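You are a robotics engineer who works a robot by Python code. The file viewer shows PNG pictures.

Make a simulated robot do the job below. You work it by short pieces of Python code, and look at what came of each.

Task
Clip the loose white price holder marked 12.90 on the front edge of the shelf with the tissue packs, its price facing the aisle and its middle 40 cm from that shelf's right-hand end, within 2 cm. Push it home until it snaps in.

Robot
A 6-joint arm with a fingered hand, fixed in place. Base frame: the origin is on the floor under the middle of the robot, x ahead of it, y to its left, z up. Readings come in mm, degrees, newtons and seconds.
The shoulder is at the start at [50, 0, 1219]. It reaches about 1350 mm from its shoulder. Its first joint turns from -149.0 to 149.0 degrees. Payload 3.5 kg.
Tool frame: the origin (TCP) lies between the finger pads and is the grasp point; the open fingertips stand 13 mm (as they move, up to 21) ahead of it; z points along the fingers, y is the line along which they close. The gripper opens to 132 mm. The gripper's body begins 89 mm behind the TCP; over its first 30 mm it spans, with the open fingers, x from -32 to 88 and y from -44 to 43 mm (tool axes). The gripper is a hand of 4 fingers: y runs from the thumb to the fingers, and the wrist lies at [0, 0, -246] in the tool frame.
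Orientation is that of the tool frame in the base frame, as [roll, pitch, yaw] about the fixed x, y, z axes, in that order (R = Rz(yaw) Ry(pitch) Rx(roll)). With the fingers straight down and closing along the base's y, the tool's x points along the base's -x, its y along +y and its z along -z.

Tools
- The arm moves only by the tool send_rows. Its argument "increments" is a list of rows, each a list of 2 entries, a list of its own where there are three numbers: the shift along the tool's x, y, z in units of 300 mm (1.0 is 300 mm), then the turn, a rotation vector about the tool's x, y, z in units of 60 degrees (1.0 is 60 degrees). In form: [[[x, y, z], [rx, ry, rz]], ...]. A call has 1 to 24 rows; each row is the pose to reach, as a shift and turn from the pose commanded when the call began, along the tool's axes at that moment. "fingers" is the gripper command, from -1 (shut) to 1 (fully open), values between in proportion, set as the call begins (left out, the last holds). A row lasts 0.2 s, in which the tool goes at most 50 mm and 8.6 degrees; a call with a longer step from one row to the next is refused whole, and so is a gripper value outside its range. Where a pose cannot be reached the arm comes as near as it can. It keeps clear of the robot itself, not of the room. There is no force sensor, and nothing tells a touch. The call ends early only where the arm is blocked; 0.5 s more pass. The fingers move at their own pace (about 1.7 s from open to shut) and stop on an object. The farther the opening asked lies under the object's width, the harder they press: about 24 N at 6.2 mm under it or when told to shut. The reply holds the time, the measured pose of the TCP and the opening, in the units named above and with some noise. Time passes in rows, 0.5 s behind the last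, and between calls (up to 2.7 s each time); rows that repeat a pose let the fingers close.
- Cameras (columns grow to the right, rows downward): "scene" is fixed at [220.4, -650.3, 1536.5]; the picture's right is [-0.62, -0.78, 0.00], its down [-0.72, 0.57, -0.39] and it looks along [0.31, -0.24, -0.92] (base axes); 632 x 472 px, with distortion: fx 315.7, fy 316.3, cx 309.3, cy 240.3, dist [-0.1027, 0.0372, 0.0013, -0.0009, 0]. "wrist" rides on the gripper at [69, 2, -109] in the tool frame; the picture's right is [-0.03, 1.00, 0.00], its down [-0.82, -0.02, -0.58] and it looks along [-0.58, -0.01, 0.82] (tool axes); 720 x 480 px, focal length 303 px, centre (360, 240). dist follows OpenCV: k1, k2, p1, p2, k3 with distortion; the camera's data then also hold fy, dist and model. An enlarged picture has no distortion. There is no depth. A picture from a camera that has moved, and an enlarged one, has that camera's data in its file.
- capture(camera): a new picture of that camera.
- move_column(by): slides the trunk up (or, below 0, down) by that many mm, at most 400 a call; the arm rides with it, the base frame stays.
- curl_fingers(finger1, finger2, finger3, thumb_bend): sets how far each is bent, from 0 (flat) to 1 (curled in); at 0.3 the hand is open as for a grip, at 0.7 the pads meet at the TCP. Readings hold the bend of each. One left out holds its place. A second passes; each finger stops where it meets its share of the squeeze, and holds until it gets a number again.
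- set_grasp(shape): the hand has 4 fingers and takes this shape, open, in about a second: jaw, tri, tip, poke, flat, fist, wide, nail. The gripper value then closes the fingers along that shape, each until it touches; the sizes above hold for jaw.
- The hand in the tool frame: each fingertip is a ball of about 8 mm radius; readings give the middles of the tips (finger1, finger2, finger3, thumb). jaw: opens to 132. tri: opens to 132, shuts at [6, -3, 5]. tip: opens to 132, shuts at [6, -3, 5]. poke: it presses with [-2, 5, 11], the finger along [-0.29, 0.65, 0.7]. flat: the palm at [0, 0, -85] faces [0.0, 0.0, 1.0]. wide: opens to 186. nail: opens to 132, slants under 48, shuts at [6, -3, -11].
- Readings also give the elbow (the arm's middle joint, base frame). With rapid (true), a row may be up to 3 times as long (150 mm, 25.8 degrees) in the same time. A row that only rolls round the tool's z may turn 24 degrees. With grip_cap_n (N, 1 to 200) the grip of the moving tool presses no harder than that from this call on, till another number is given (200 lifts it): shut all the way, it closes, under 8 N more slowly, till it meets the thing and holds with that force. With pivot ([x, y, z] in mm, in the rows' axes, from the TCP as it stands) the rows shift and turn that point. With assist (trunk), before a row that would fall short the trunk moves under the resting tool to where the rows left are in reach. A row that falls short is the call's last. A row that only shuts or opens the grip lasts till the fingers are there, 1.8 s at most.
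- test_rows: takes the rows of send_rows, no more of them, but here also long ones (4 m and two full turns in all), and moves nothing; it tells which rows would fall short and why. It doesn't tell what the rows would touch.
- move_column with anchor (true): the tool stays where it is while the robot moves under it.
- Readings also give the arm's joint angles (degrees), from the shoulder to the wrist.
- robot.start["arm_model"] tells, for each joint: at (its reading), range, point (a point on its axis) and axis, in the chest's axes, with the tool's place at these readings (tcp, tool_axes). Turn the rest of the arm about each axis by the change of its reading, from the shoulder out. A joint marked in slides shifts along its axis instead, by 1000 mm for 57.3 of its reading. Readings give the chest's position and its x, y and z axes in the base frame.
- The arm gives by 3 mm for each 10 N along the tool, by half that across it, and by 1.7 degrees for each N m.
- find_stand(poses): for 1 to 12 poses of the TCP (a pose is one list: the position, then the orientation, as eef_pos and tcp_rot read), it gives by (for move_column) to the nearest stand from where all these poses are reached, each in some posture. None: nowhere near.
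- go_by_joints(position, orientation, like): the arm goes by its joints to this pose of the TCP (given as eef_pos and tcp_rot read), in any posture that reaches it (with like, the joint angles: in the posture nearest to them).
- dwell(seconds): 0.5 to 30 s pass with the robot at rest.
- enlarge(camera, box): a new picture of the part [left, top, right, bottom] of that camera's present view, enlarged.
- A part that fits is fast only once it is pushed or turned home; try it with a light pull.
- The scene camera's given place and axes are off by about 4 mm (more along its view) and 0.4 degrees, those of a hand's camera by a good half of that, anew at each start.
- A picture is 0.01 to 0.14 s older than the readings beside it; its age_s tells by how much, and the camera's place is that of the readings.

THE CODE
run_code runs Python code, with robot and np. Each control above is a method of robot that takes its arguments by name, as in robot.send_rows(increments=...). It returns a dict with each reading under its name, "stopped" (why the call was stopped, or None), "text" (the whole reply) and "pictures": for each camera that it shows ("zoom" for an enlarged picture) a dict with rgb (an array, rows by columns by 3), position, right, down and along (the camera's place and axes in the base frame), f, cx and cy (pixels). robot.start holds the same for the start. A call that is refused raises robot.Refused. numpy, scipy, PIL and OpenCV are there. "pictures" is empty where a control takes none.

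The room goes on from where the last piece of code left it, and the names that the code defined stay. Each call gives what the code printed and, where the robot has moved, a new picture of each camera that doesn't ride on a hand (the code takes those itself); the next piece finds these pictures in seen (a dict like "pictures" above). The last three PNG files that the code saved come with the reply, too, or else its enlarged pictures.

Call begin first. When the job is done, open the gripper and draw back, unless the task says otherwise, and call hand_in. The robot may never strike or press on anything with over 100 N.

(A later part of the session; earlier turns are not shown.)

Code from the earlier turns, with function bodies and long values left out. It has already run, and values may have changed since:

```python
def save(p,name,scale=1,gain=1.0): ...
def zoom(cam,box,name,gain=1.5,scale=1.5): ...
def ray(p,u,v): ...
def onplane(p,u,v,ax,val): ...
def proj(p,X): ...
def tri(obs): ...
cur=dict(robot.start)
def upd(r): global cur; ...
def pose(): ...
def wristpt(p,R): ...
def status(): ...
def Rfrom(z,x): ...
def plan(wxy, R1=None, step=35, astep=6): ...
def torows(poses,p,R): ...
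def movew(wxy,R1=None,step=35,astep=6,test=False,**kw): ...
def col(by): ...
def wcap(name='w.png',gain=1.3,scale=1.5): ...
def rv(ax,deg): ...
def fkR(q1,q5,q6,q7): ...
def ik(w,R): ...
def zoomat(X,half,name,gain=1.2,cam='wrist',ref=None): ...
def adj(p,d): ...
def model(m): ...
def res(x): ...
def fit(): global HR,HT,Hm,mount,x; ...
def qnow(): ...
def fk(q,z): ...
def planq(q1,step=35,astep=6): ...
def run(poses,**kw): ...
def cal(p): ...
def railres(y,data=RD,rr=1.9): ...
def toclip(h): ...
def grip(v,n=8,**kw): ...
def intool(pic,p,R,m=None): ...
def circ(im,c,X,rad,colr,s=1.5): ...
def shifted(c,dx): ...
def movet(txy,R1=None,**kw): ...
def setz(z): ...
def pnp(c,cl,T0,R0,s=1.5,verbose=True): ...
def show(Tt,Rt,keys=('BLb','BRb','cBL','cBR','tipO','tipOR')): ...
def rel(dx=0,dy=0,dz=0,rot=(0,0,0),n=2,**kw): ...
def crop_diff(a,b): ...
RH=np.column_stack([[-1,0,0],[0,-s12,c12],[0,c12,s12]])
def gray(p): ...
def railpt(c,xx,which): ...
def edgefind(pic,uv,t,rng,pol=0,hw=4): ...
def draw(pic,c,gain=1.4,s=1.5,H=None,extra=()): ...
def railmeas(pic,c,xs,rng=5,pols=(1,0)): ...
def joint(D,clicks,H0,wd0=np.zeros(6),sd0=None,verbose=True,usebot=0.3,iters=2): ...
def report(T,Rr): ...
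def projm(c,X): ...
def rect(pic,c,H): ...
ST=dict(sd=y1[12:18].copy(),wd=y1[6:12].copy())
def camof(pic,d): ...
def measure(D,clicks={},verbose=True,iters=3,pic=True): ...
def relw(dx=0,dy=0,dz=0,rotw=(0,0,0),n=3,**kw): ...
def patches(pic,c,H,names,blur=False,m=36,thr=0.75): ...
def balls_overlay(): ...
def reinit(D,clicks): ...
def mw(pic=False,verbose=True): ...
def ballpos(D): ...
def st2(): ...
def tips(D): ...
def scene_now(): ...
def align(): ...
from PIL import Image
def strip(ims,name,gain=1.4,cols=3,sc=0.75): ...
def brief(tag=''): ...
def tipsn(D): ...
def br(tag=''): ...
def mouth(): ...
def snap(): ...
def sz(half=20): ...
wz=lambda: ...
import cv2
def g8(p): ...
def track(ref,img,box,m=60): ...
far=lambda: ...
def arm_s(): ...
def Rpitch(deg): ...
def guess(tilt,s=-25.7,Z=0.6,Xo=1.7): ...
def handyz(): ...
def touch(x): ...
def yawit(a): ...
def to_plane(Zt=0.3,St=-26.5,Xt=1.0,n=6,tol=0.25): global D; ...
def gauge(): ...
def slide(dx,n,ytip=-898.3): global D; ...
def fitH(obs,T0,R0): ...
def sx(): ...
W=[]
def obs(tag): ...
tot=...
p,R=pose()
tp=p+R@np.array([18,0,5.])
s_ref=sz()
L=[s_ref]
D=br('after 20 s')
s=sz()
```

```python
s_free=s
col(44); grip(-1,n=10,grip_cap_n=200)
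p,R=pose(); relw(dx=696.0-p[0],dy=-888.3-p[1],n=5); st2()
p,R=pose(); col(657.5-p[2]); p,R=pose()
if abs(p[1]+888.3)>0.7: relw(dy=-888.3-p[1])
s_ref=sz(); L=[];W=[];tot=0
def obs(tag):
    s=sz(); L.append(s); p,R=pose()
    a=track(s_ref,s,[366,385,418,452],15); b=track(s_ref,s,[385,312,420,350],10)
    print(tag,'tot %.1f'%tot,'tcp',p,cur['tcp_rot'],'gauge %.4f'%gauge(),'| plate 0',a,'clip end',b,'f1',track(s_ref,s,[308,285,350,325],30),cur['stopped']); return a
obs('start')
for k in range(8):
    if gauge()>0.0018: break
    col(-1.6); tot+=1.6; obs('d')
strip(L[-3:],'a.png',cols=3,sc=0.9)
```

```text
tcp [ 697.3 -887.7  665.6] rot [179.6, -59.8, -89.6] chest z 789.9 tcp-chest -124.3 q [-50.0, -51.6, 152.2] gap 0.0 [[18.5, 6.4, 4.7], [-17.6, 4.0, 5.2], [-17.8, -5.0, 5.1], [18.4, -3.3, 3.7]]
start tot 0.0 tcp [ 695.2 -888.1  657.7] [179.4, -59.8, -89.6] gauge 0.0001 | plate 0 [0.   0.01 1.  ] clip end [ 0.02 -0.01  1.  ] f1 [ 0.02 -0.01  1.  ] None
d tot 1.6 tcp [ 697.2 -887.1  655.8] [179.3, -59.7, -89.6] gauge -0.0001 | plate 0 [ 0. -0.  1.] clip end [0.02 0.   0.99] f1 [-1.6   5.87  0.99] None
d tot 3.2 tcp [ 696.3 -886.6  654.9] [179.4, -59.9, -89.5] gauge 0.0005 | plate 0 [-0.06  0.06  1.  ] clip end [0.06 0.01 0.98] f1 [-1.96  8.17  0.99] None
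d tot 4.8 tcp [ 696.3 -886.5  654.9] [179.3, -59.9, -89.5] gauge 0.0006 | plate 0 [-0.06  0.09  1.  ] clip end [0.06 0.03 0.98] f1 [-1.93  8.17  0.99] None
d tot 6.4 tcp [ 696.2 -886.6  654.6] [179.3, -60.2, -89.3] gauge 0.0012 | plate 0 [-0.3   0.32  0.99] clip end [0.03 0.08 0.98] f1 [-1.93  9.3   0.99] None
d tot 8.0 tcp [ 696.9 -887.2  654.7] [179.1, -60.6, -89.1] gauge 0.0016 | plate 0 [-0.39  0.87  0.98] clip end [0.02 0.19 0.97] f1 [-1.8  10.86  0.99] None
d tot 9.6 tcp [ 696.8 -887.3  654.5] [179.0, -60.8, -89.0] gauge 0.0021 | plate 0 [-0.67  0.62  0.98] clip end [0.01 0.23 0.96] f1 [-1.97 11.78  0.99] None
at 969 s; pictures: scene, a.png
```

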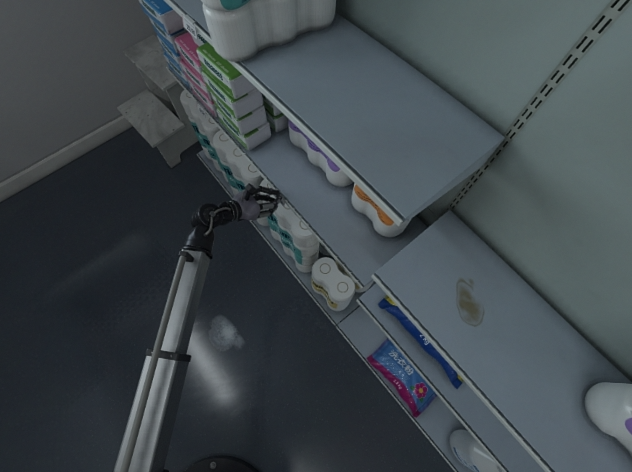

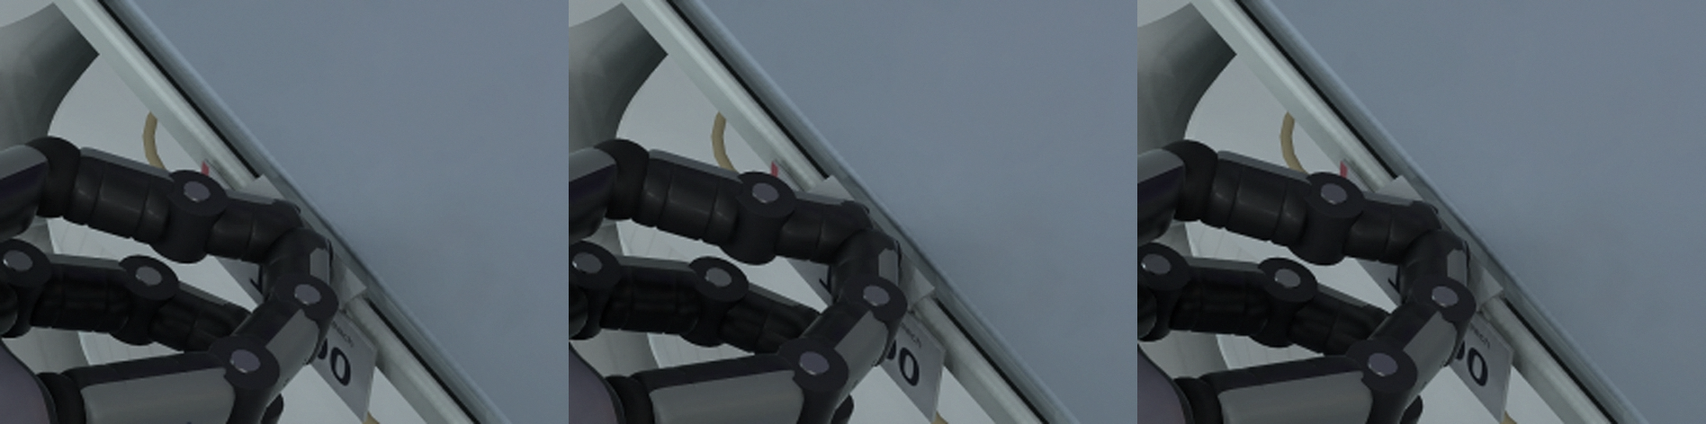

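```python
dxs=0
for k in range(7):
    relw(dx=1.0,n=3); dxs+=1; a=obs('x%d'%dxs)
    if cur['stopped'] or (a[0]+a[1])<-5.0: break
strip(L[-3:],'a.png',cols=3,sc=0.9)
```

```text
x1 tot 9.6 tcp [ 696.9 -887.2  654.5] [178.9, -60.7, -89.0] gauge 0.0021 | plate 0 [-1.06  0.98  0.98] clip end [-0.03  0.28  0.95] f1 [-2.2  11.74  0.98] None
x2 tot 9.6 tcp [ 697.1 -887.2  654.5] [178.8, -60.7, -89.2] gauge 0.0021 | plate 0 [-1.12  0.94  0.98] clip end [-0.05  0.28  0.95] f1 [-2.31 11.7   0.98] None
x3 tot 9.6 tcp [ 697.3 -887.1  654.5] [178.8, -60.7, -89.2] gauge 0.0021 | plate 0 [-1.29  1.02  0.97] clip end [-0.09  0.28  0.95] f1 [-3.16 11.52  0.97] None
x4 tot 9.6 tcp [ 696.7 -886.4  654.1] [178.8, -60.7, -89.3] gauge 0.0022 | plate 0 [-1.68  0.64  0.97] clip end [-0.13  0.29  0.94] f1 [-3.74 11.07  0.98] None
x5 tot 9.6 tcp [ 697.2 -886.3  654.1] [178.7, -60.7, -89.3] gauge 0.0022 | plate 0 [-2.19  0.76  0.97] clip end [-0.24  0.19  0.94] f1 [-4.89 10.53  0.99] None
x6 tot 9.6 tcp [ 698.  -887.6  653.3] [178.7, -60.6, -89.3] gauge 0.0025 | plate 0 [-3.04  0.32  0.97] clip end [-0.32  0.1   0.93] f1 [-5.23  9.89  0.99] None
x7 tot 9.6 tcp [ 699.8 -887.8  653.3] [178.8, -60.7, -89.5] gauge 0.0022 | plate 0 [-4.28 -0.85  0.97] clip end [-2.05 -1.91  0.93] f1 [-7.4   8.26  0.98] None
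at 974 s; pictures: scene, a.png
```

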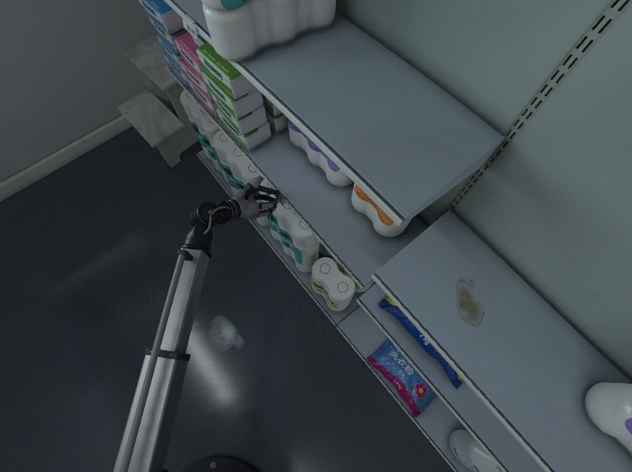

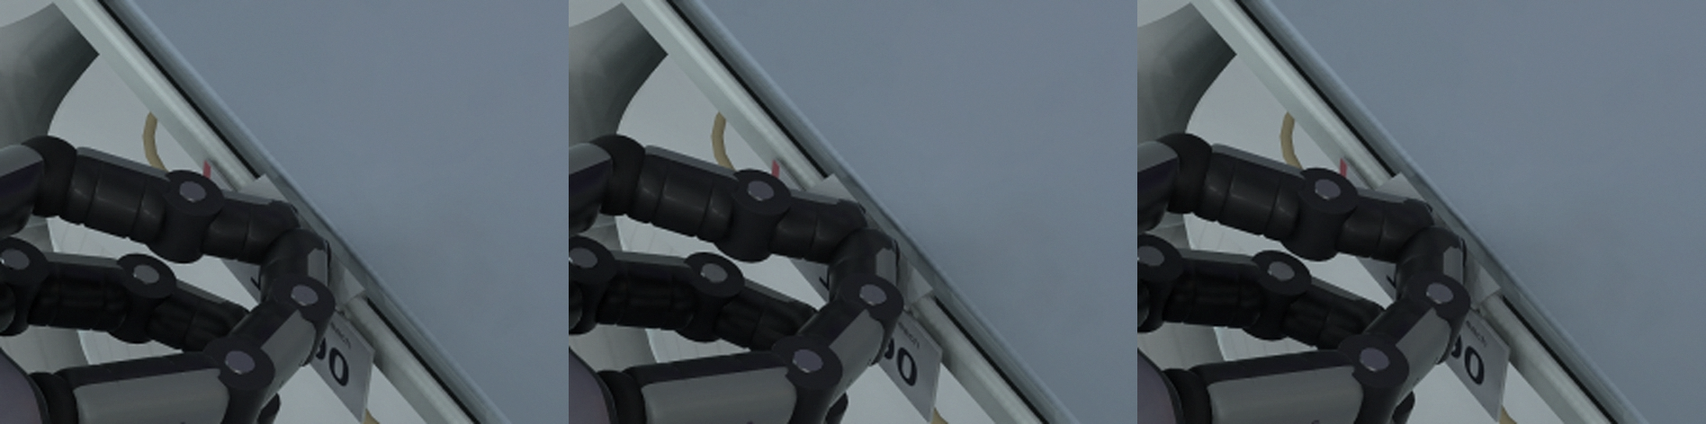

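```python
relw(dx=0.6,n=3); dxs+=0.6; a=obs('x%.1f'%dxs)
relw(dx=-3.0,n=3); obs('xback'); relw(dx=-2.0,n=3); obs('xback')
for k in range(3):
    col(4); tot-=4; obs('u')
strip(L[-3:],'a.png',cols=3,sc=0.9)
```

```text
x7.6 tot 9.6 tcp [ 700.2 -887.8  653.3] [178.8, -60.7, -89.5] gauge 0.0023 | plate 0 [-5.35 -1.99  0.97] clip end [-2.92 -3.07  0.93] f1 [-8.27  7.08  0.99] None
xback tot 9.6 tcp [ 700.  -888.   653.2] [179.0, -60.8, -89.3] gauge 0.0021 | plate 0 [-6.2  -3.1   0.97] clip end [-3.78 -4.23  0.93] f1 [-8.35  6.64  0.98] None
xback tot 9.6 tcp [ 699.8 -887.9  653.1] [178.9, -60.8, -89.1] gauge 0.0021 | plate 0 [-6.25 -3.08  0.97] clip end [-3.78 -4.25  0.93] f1 [-7.79  6.84  0.99] None
u tot 5.6 tcp [ 700.  -887.9  653.5] [179.1, -60.4, -89.3] gauge 0.0008 | plate 0 [-6.62 -3.77  0.97] clip end [-3.82 -4.28  0.93] f1 [-8.04  5.62  0.98] None
u tot 1.6 tcp [ 699.1 -887.7  655.8] [179.2, -60.1, -89.6] gauge -0.0001 | plate 0 [-6.89 -3.95  0.98] clip end [-3.88 -4.32  0.94] f1 [-7.93  0.76  0.99] None
u tot -2.4 tcp [ 700.1 -887.1  659.5] [179.4, -59.8, -89.7] gauge 0.0000 | plate 0 [-6.85 -3.94  0.98] clip end [-3.97 -4.22  0.95] f1 [ -9.64 -10.88   0.99] None
at 978 s; pictures: scene, a.png
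```

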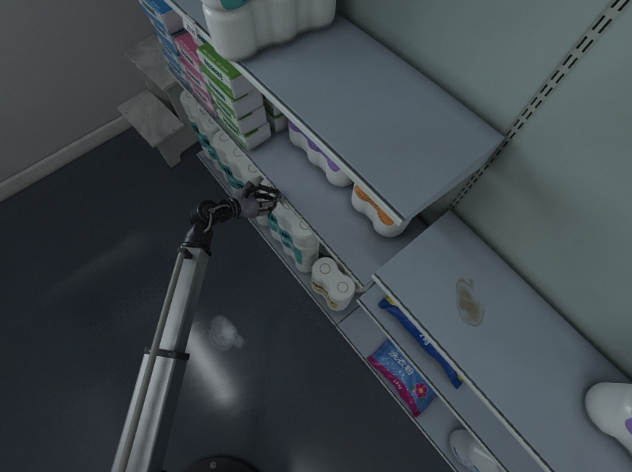

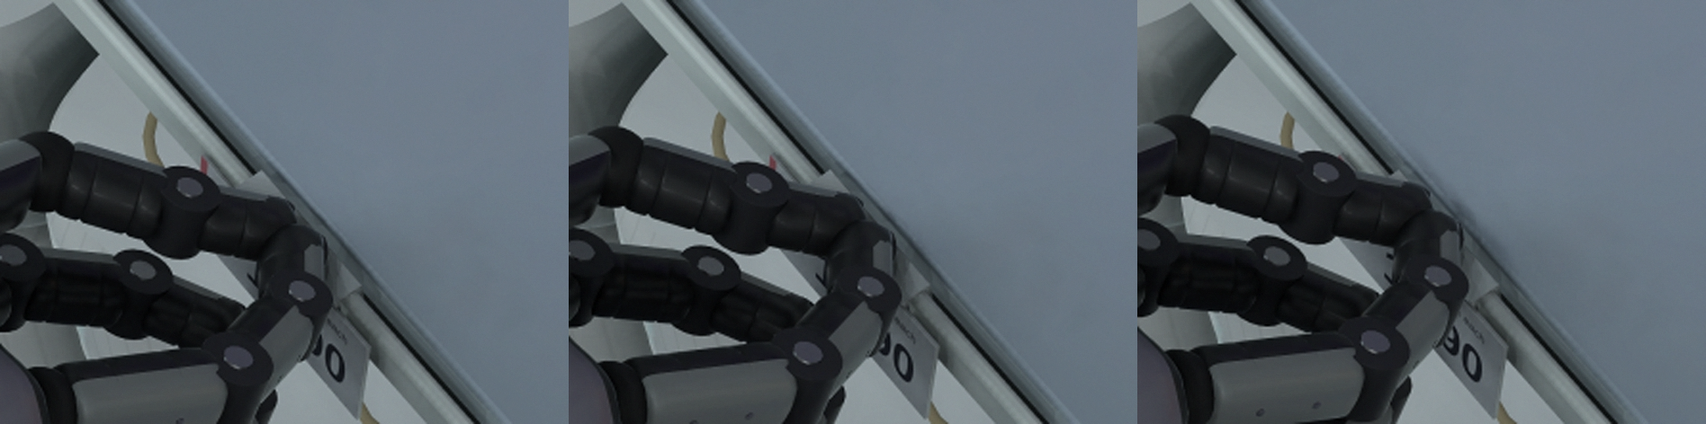

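```python
col(4); relw(dy=14); grip(0.33)
p,R=pose(); tp=p+R@np.array([18,0,5.]); col(634-tp[2])
ST['H']=(np.array([700,-903.8,658.0]),RH.copy()); ST['wd']=np.zeros(6)
D=br('m1'); D=br('m2'); s=sz()
print(track(s_free,s,[275,280,400,440],12), track(s_free,s,[262,190,320,240],12))
strip([s],'a.png',cols=1,sc=1.0); strip([D['wh']],'b.png',cols=1,sc=1.0)
```

```text
m1 | mouth y offset -0.27 back tip above rail -9.20 front tip -8.21 to seat -0.39 | y2  0.36  seat2  -0.43 | x 700.4071981148323 rot [-0.44 -0.04 -0.86] | tip [ 700.39 -885.8   633.34] [  0.3  -27.26  12.44] | cost 1.6  | tcp-chest -124.9
m2 | mouth y offset -0.27 back tip above rail -9.20 front tip -8.21 to seat -0.39 | y2  0.36  seat2  -0.43 | x 700.4033260553878 rot [-0.44 -0.05 -0.86] | tip [ 700.39 -885.8   633.34] [  0.3  -27.26  12.44] | cost 1.6  | tcp-chest -124.9
[-5.6  -5.06  0.88] [-2.86 -5.07  0.97]
at 983 s; pictures: scene, a.png, b.png
```

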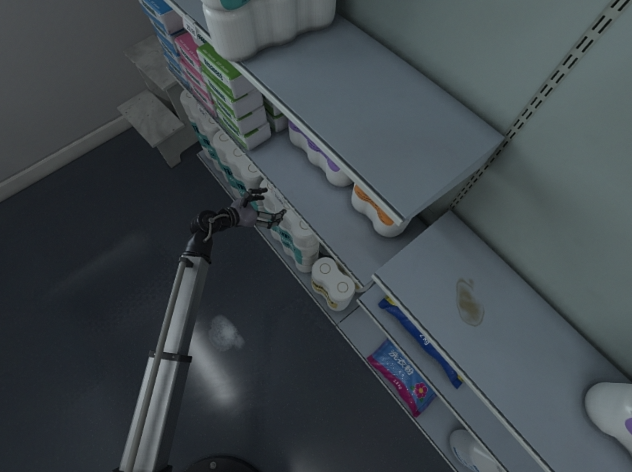

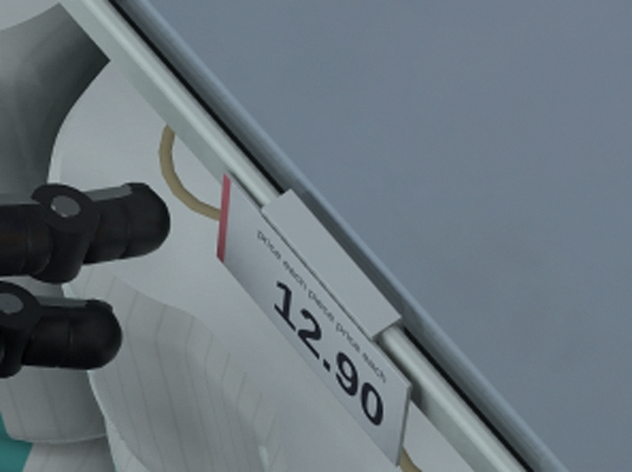

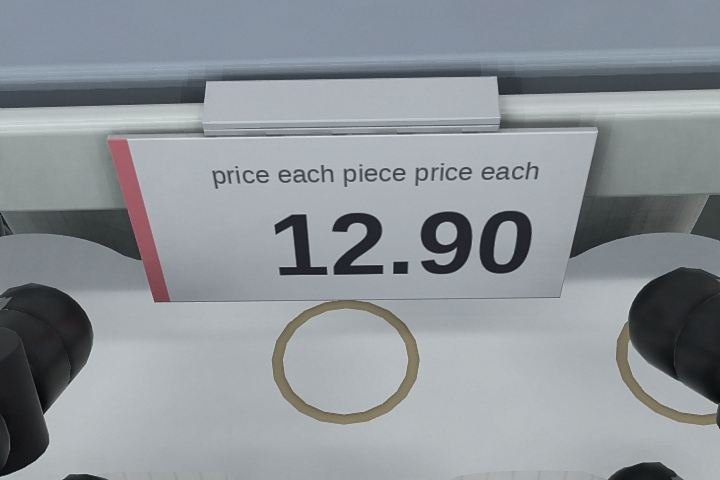

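```python
s_ref=s
D=to_plane(0.3,-26.8,0.0,n=4,tol=0.6)
grip(-1,n=18,grip_cap_n=3); st2(); D=br('pinched'); L=[]
for k in range(3):
    col(1.3); D=br('up'); s=sz(); L.append(s); print('   scene',track(s_ref,s,[275,280,390,430],12),gauge(),cur['eef_pos'])
strip(L,'a.png',cols=3,sc=0.9)
```

```text
adj | mouth y offset -0.34 back tip above rail -9.26 front tip -8.26 to seat -0.45 | y2  0.35  seat2  -0.42 | x 699.8480904856806 rot [-0.33  0.04 -0.94] | tip [ 700.48 -895.95  633.34] [ -0.53 -25.23   2.52] | cost 1.7  | tcp-chest -125.7
adj | mouth y offset -0.25 back tip above rail -9.17 front tip -8.17 to seat -0.36 | y2  0.34  seat2  -0.42 | x 700.613569114203 rot [-0.36 -0.09 -0.81] | tip [ 701.   -897.55  632.21] [ -0.26 -26.04   0.67] | cost 1.6  | tcp-chest -125.0
tcp [ 700.1 -883.6  619.8] rot [179.5, -59.7, -89.6] chest z 744.8 tcp-chest -125.0 q [-50.1, -51.9, 152.4] gap 43.3 [[17.2, 41.2, 5.4], [-17.7, 5.5, 4.7], [-17.6, -7.5, 4.8], [18.8, -41.3, 4.6]]
pinched | mouth y offset -0.24 back tip above rail -9.13 front tip -8.14 to seat -0.32 | y2  0.35  seat2  -0.34 | x 700.5994069342173 rot [-0.35 -0.03 -0.8 ] | tip [ 700.9  -897.49  632.25] [ -0.21 -26.07   0.72] | cost 1.6  | tcp-chest -125.0
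up | mouth y offset -0.27 back tip above rail -9.17 front tip -8.16 to seat -0.35 | y2  0.36  seat2  -0.33 | x 701.0596230183612 rot [-0.25  0.03 -0.86] | tip [ 701.53 -897.42  632.73] [ -0.39 -25.62   0.87] | cost 1.6  | tcp-chest -124.5
   scene [-0.02 -0.08  0.98] -0.0001414 [700.7, -884.1, 620.2]
up | mouth y offset -0.27 back tip above rail -9.15 front tip -8.14 to seat -0.33 | y2  0.37  seat2  -0.30 | x 701.0267511564124 rot [-0.22  0.04 -0.88] | tip [ 701.41 -897.77  633.1 ] [ -0.31 -25.21   0.57] | cost 1.6  | tcp-chest -124.6
   scene [-0.05 -0.06  0.98] -0.0001414 [700.7, -884.1, 620.2]
up | mouth y offset -0.26 back tip above rail -9.05 front tip -8.03 to seat -0.23 | y2  0.41  seat2  -0.22 | x 700.4862422644131 rot [-0.09  0.01 -0.92] | tip [ 701.07 -897.54  634.57] [ -0.49 -23.93   1.02] | cost 1.4  | tcp-chest -124.0
   scene [-0.22 -0.03  0.96] -0.0002828 [700.4, -883.7, 621.6]
at 992 s; pictures: scene, a.png
```

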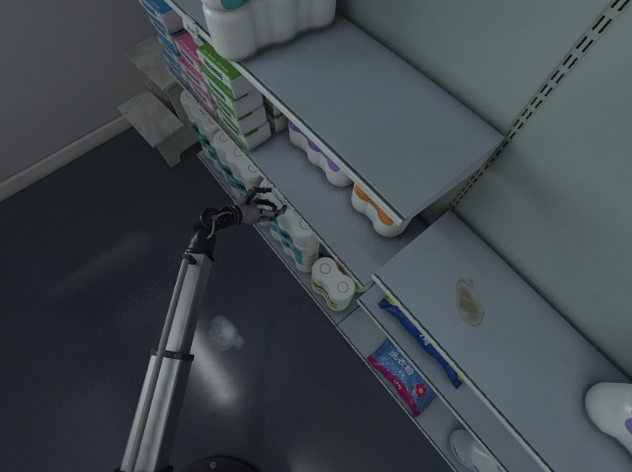

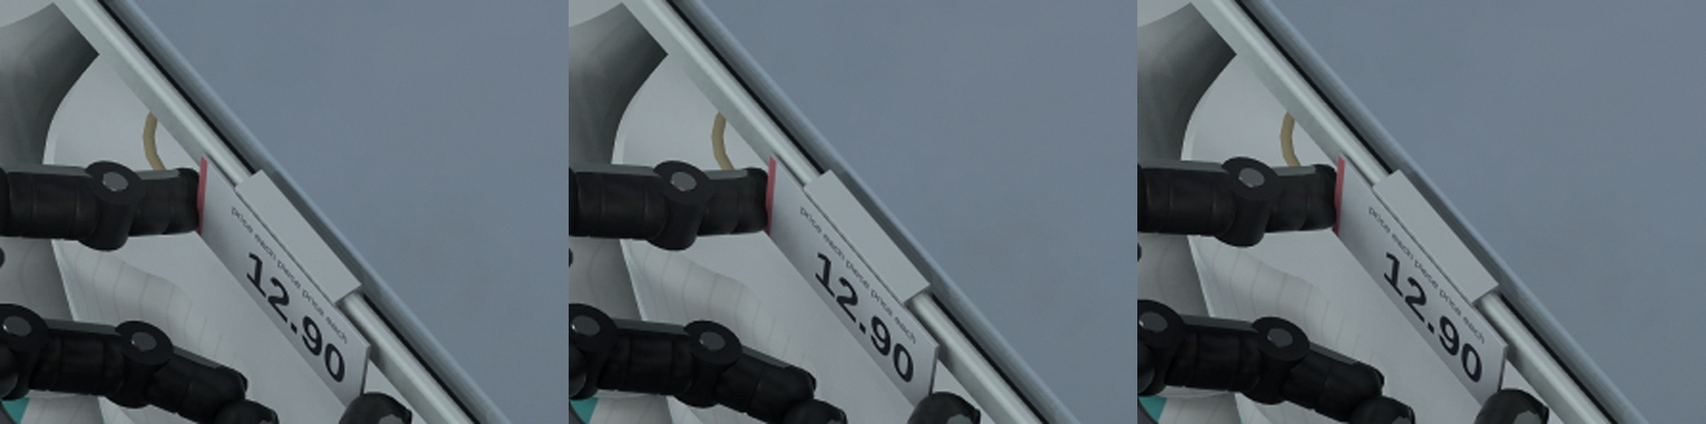

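```python
col(-1.5); grip(0.33,n=12); relw(dy=10,n=4); D=br('released')
col(44); grip(-1,n=10,grip_cap_n=200)
p,R=pose(); relw(dx=699.5-p[0],dy=-888.3-p[1],n=5); st2()
p,R=pose(); col(657.8-p[2]); p,R=pose()
if abs(p[1]+888.0)>0.8: relw(dy=-888.0-p[1])
s_ref=sz(); L=[];tot=0
def obs(tag):
    s=sz(); L.append(s); p,R=pose()
    a=track(s_ref,s,[358,380,412,448],15); b=track(s_ref,s,[380,305,416,345],10)
    print(tag,'tot %.1f'%tot,'tcp',p,cur['tcp_rot'],'gauge %.4f'%gauge(),'| plate 0',a,'clip end',b,cur['stopped']); return a
obs('start')
for k in range(9):
    if gauge()>0.0024: break
    col(-1.6); tot+=1.6; obs('d')
for k in range(4):
    col(4); tot-=4; obs('u')
strip(L[-6:],'a.png',cols=3,sc=0.9)
```

```text
released | mouth y offset -0.28 back tip above rail -9.09 front tip -8.06 to seat -0.26 | y2  0.37  seat2  -0.27 | x 700.071570395415 rot [-0.05 -0.01 -0.89] | tip [ 700.15 -887.82  634.8 ] [  0.17 -25.68  10.6 ] | cost 1.5  | tcp-chest -124.5
tcp [ 700.7 -886.9  664.6] rot [179.5, -59.8, -89.6] chest z 790.5 tcp-chest -125.9 q [-50.1, -51.8, 152.3] gap 0.0 [[17.9, 6.3, 4.2], [-18.1, 4.0, 5.5], [-17.7, -3.5, 5.1], [18.0, -4.1, 3.7]]
start tot 0.0 tcp [ 699.3 -887.2  658.3] [179.4, -59.8, -89.6] gauge -0.0001 | plate 0 [0.01 0.   1.  ] clip end [-0.01 -0.    1.  ] None
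d tot 1.6 tcp [ 700.2 -886.4  656.4] [179.4, -59.8, -89.6] gauge -0.0001 | plate 0 [ 0.02 -0.01  1.  ] clip end [ 0.   -0.03  0.99] None
d tot 3.2 tcp [ 699.9 -885.9  655. ] [179.4, -59.8, -89.6] gauge 0.0000 | plate 0 [ 0.03 -0.02  1.  ] clip end [ 0.   -0.05  0.99] None
d tot 4.8 tcp [ 699.9 -885.6  654.8] [179.5, -59.7, -89.8] gauge 0.0001 | plate 0 [ 0.04 -0.02  1.  ] clip end [ 0.02 -0.06  0.99] None
d tot 6.4 tcp [ 698.8 -886.6  654.2] [179.2, -60.0, -89.6] gauge 0.0007 | plate 0 [0.08 0.03 0.99] clip end [ 0.04 -0.03  0.99] None
d tot 8.0 tcp [ 698.6 -886.9  653.8] [179.2, -60.2, -89.2] gauge 0.0013 | plate 0 [-0.01  0.13  1.  ] clip end [ 0.09 -0.06  0.98] None
d tot 9.6 tcp [ 699.3 -885.9  653.8] [179.1, -60.6, -89.3] gauge 0.0018 | plate 0 [ 0.44 -0.06  0.98] clip end [ 0.01 -0.    0.98] None
d tot 11.2 tcp [ 699.1 -886.   653.6] [179.0, -60.9, -89.2] gauge 0.0021 | plate 0 [ 0.45 -0.1   0.98] clip end [ 0.01 -0.02  0.97] None
d tot 12.8 tcp [ 699.  -886.   653.3] [178.9, -61.2, -89.0] gauge 0.0028 | plate 0 [0.82 0.17 0.97] clip end [-0.03  0.03  0.97] None
u tot 8.8 tcp [ 699.2 -885.9  653.5] [179.1, -60.9, -89.3] gauge 0.0015 | plate 0 [0.88 0.07 0.97] clip end [-0.08  0.03  0.97] None
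u tot 4.8 tcp [ 699.7 -886.   654.2] [179.5, -60.2, -89.6] gauge 0.0004 | plate 0 [-0.09 -0.11  0.99] clip end [-0.07 -0.1   0.98] None
u tot 0.8 tcp [ 698.6 -887.5  657.1] [179.4, -60.0, -89.6] gauge 0.0000 | plate 0 [-0.04 -0.26  1.  ] clip end [-0.14 -0.11  0.99] None
u tot -3.2 tcp [ 699.9 -887.   660.6] [179.5, -59.7, -89.7] gauge 0.0000 | plate 0 [-0.05 -0.23  0.99] clip end [-0.18 -0.08  0.99] None
at 1012 s; pictures: scene, a.png
```

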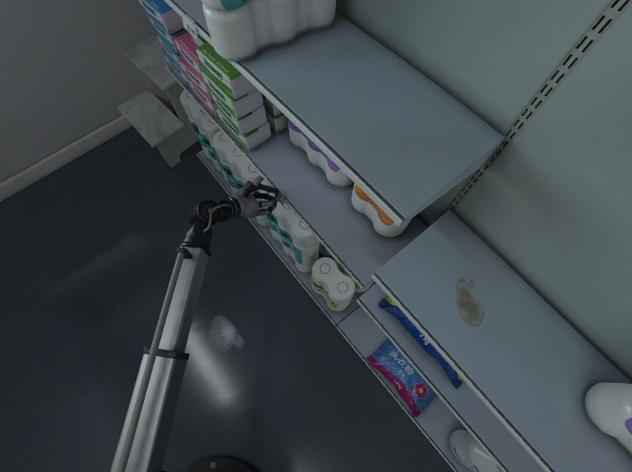

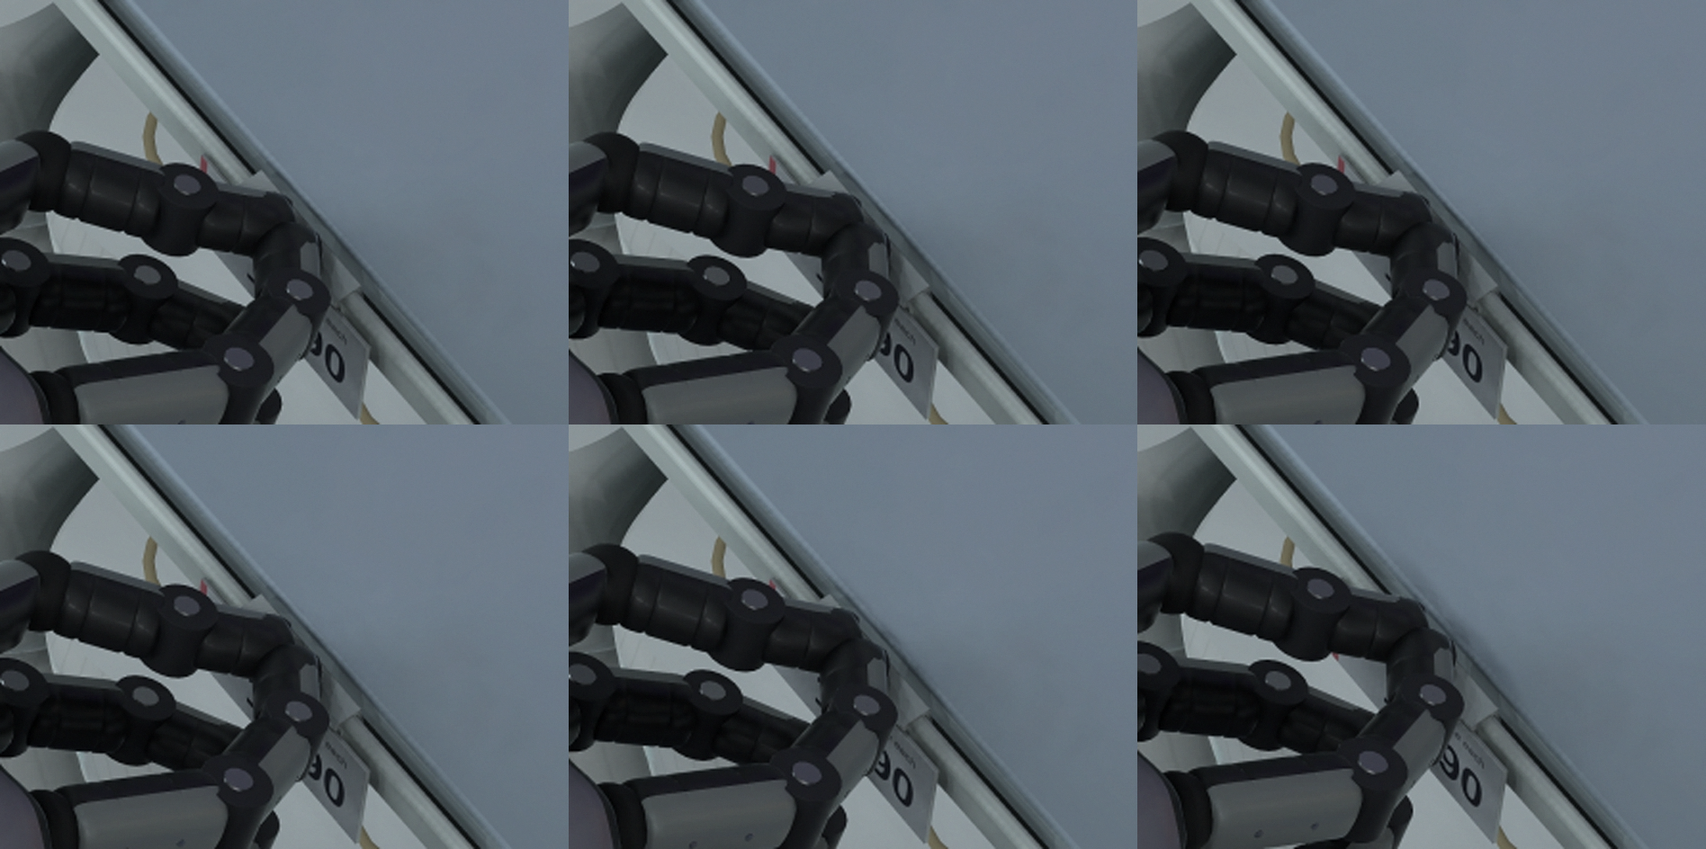

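```python
col(4); relw(dy=15); grip(0.33)
p,R=pose(); tp=p+R@np.array([18,0,5.]); col(634-tp[2])
ST['H']=(np.array([700,-903.8,658.0]),RH.copy()); ST['wd']=np.zeros(6)
D=br('final'); Hfinal=(ST['H'][0].copy(),ST['H'][1].copy()); s_fin=sz()
relw(dy=60,n=4); st2(); grip(1.0,n=6); col(60); relw(dy=80,n=4); st2()
w=robot.capture(camera='wrist')['pictures']['wrist']; Image.fromarray(w['rgb']).save('a.png')
s=sz(); print(track(s_fin,s,[275,280,390,430],12)); strip([s],'b.png',cols=1,sc=1.0)
```

```text
final | mouth y offset -0.26 back tip above rail -9.21 front tip -8.22 to seat -0.40 | y2  0.34  seat2  -0.45 | x 700.2747479304119 rot [-0.36 -0.06 -0.82] | tip [ 699.14 -885.94  633.51] [  1.41 -27.07  12.3 ] | cost 1.4  | tcp-chest -123.3
tcp [ 699. -812.  622.] rot [179.5, -59.9, -89.7] chest z 746.1 tcp-chest -124.1 q [-51.9, -54.3, 155.1] gap 85.2 [[18.4, 50.9, 4.9], [-18.1, 52.5, 5.0], [-17.6, -51.8, 4.7], [18.2, -51.9, 5.3]]
tcp [ 697.6 -731.9  681.5] rot [179.4, -59.9, -89.6] chest z 805.4 tcp-chest -123.9 q [-53.5, -57.5, 158.0] gap 131.8 [[17.5, 73.7, 4.8], [-18.1, 73.7, 5.0], [-17.6, -73.8, 4.3], [17.8, -74.1, 4.7]]
[ 0.   -0.01  0.98]
at 1023 s; pictures: scene, a.png, b.png
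```

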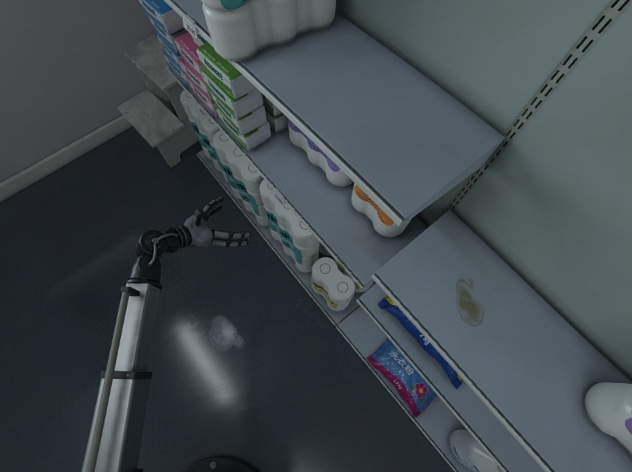

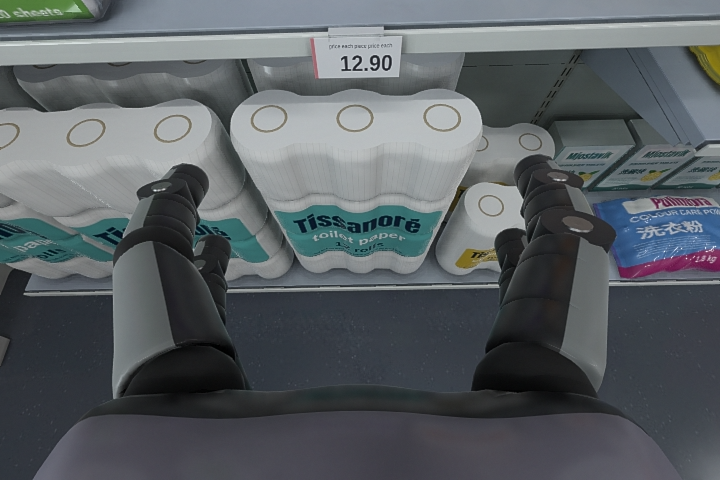

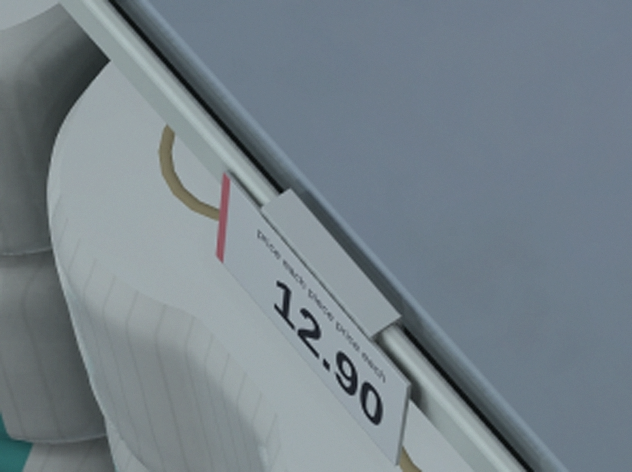

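```python
a=robot.start['pictures']['scene']['rgb']; b=robot.capture(camera='scene')['pictures']['scene']['rgb']
d=np.abs(cv2.GaussianBlur(a.astype(float),(3,3),0)-cv2.GaussianBlur(b.astype(float),(3,3),0)).max(2)
dd=np.clip(d*5,0,255).astype(np.uint8); dd=np.dstack([dd]*3)
strip([np.clip(a*1.5,0,255).astype(np.uint8),np.clip(b*1.5,0,255).astype(np.uint8),dd],'a.png',cols=3,sc=1.0)
z=robot.enlarge(camera='scene',box=[250,180,390,310])['pictures']['zoom']; im=np.clip(z['rgb']*1.5,0,255).astype(np.uint8).copy()
for x in (300,700):
    u,v=proj(z,[x,-908,659]); cv2.circle(im,(int(round(u)),int(round(v))),4,(255,0,0),1)
Image.fromarray(im).resize((im.shape[1]*3//2,im.shape[0]*3//2),Image.LANCZOS).save('b.png')
```

```text
at 1023 s; pictures: a.png, b.png
```

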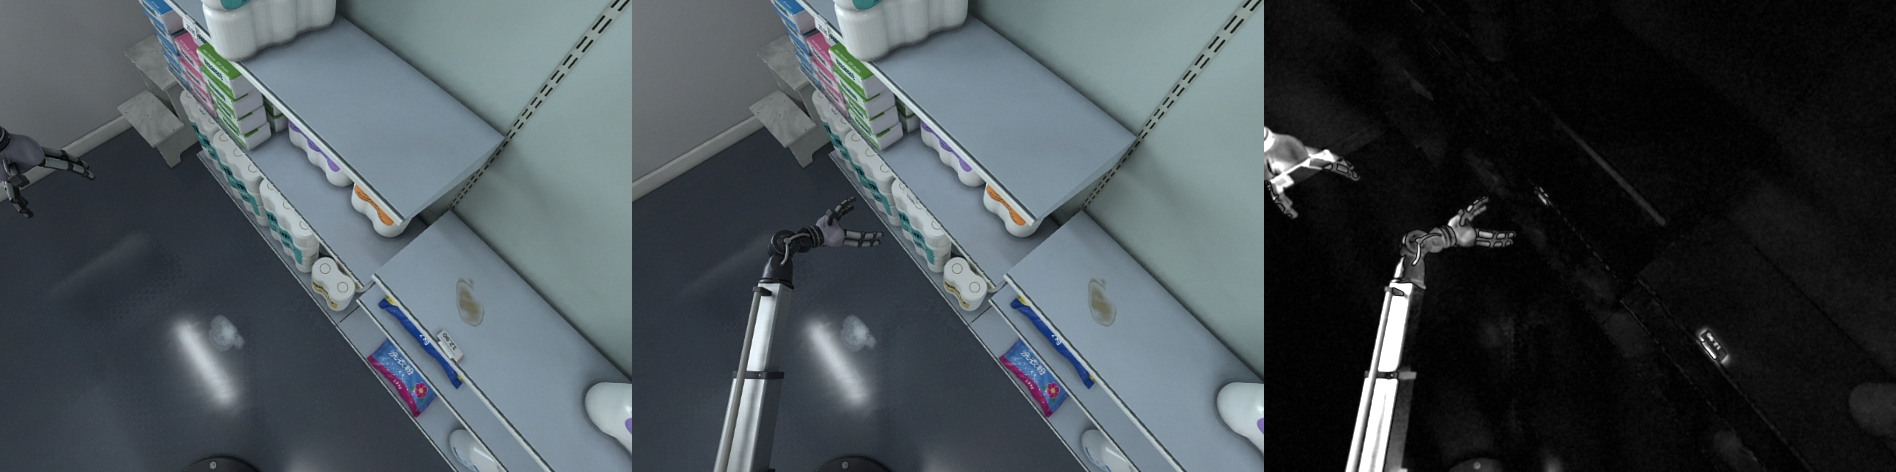

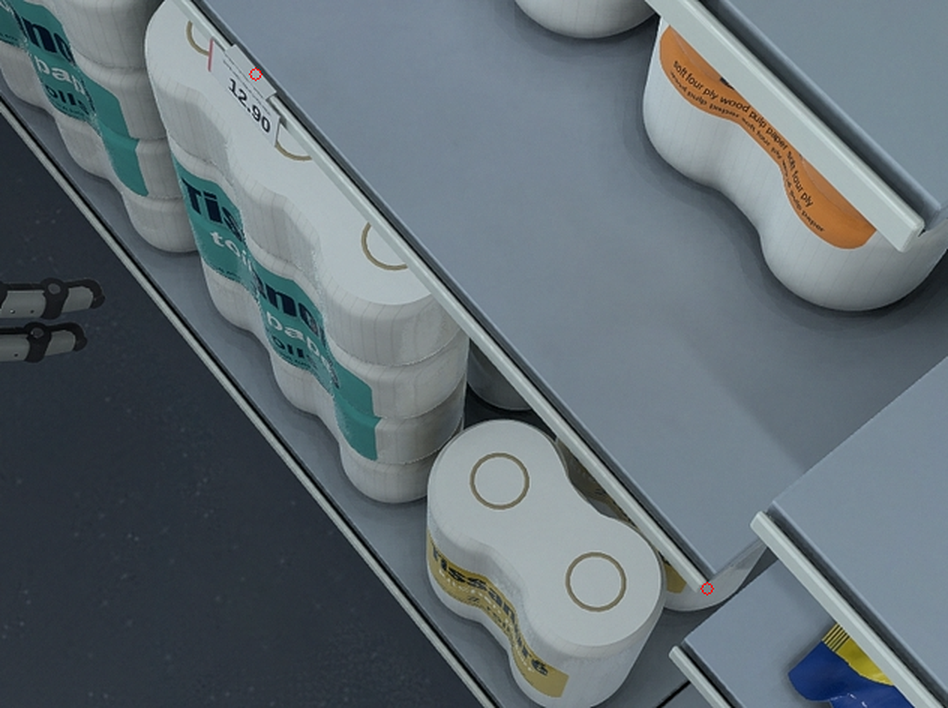

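Request:
hand_in()

```text
Handed in.
```

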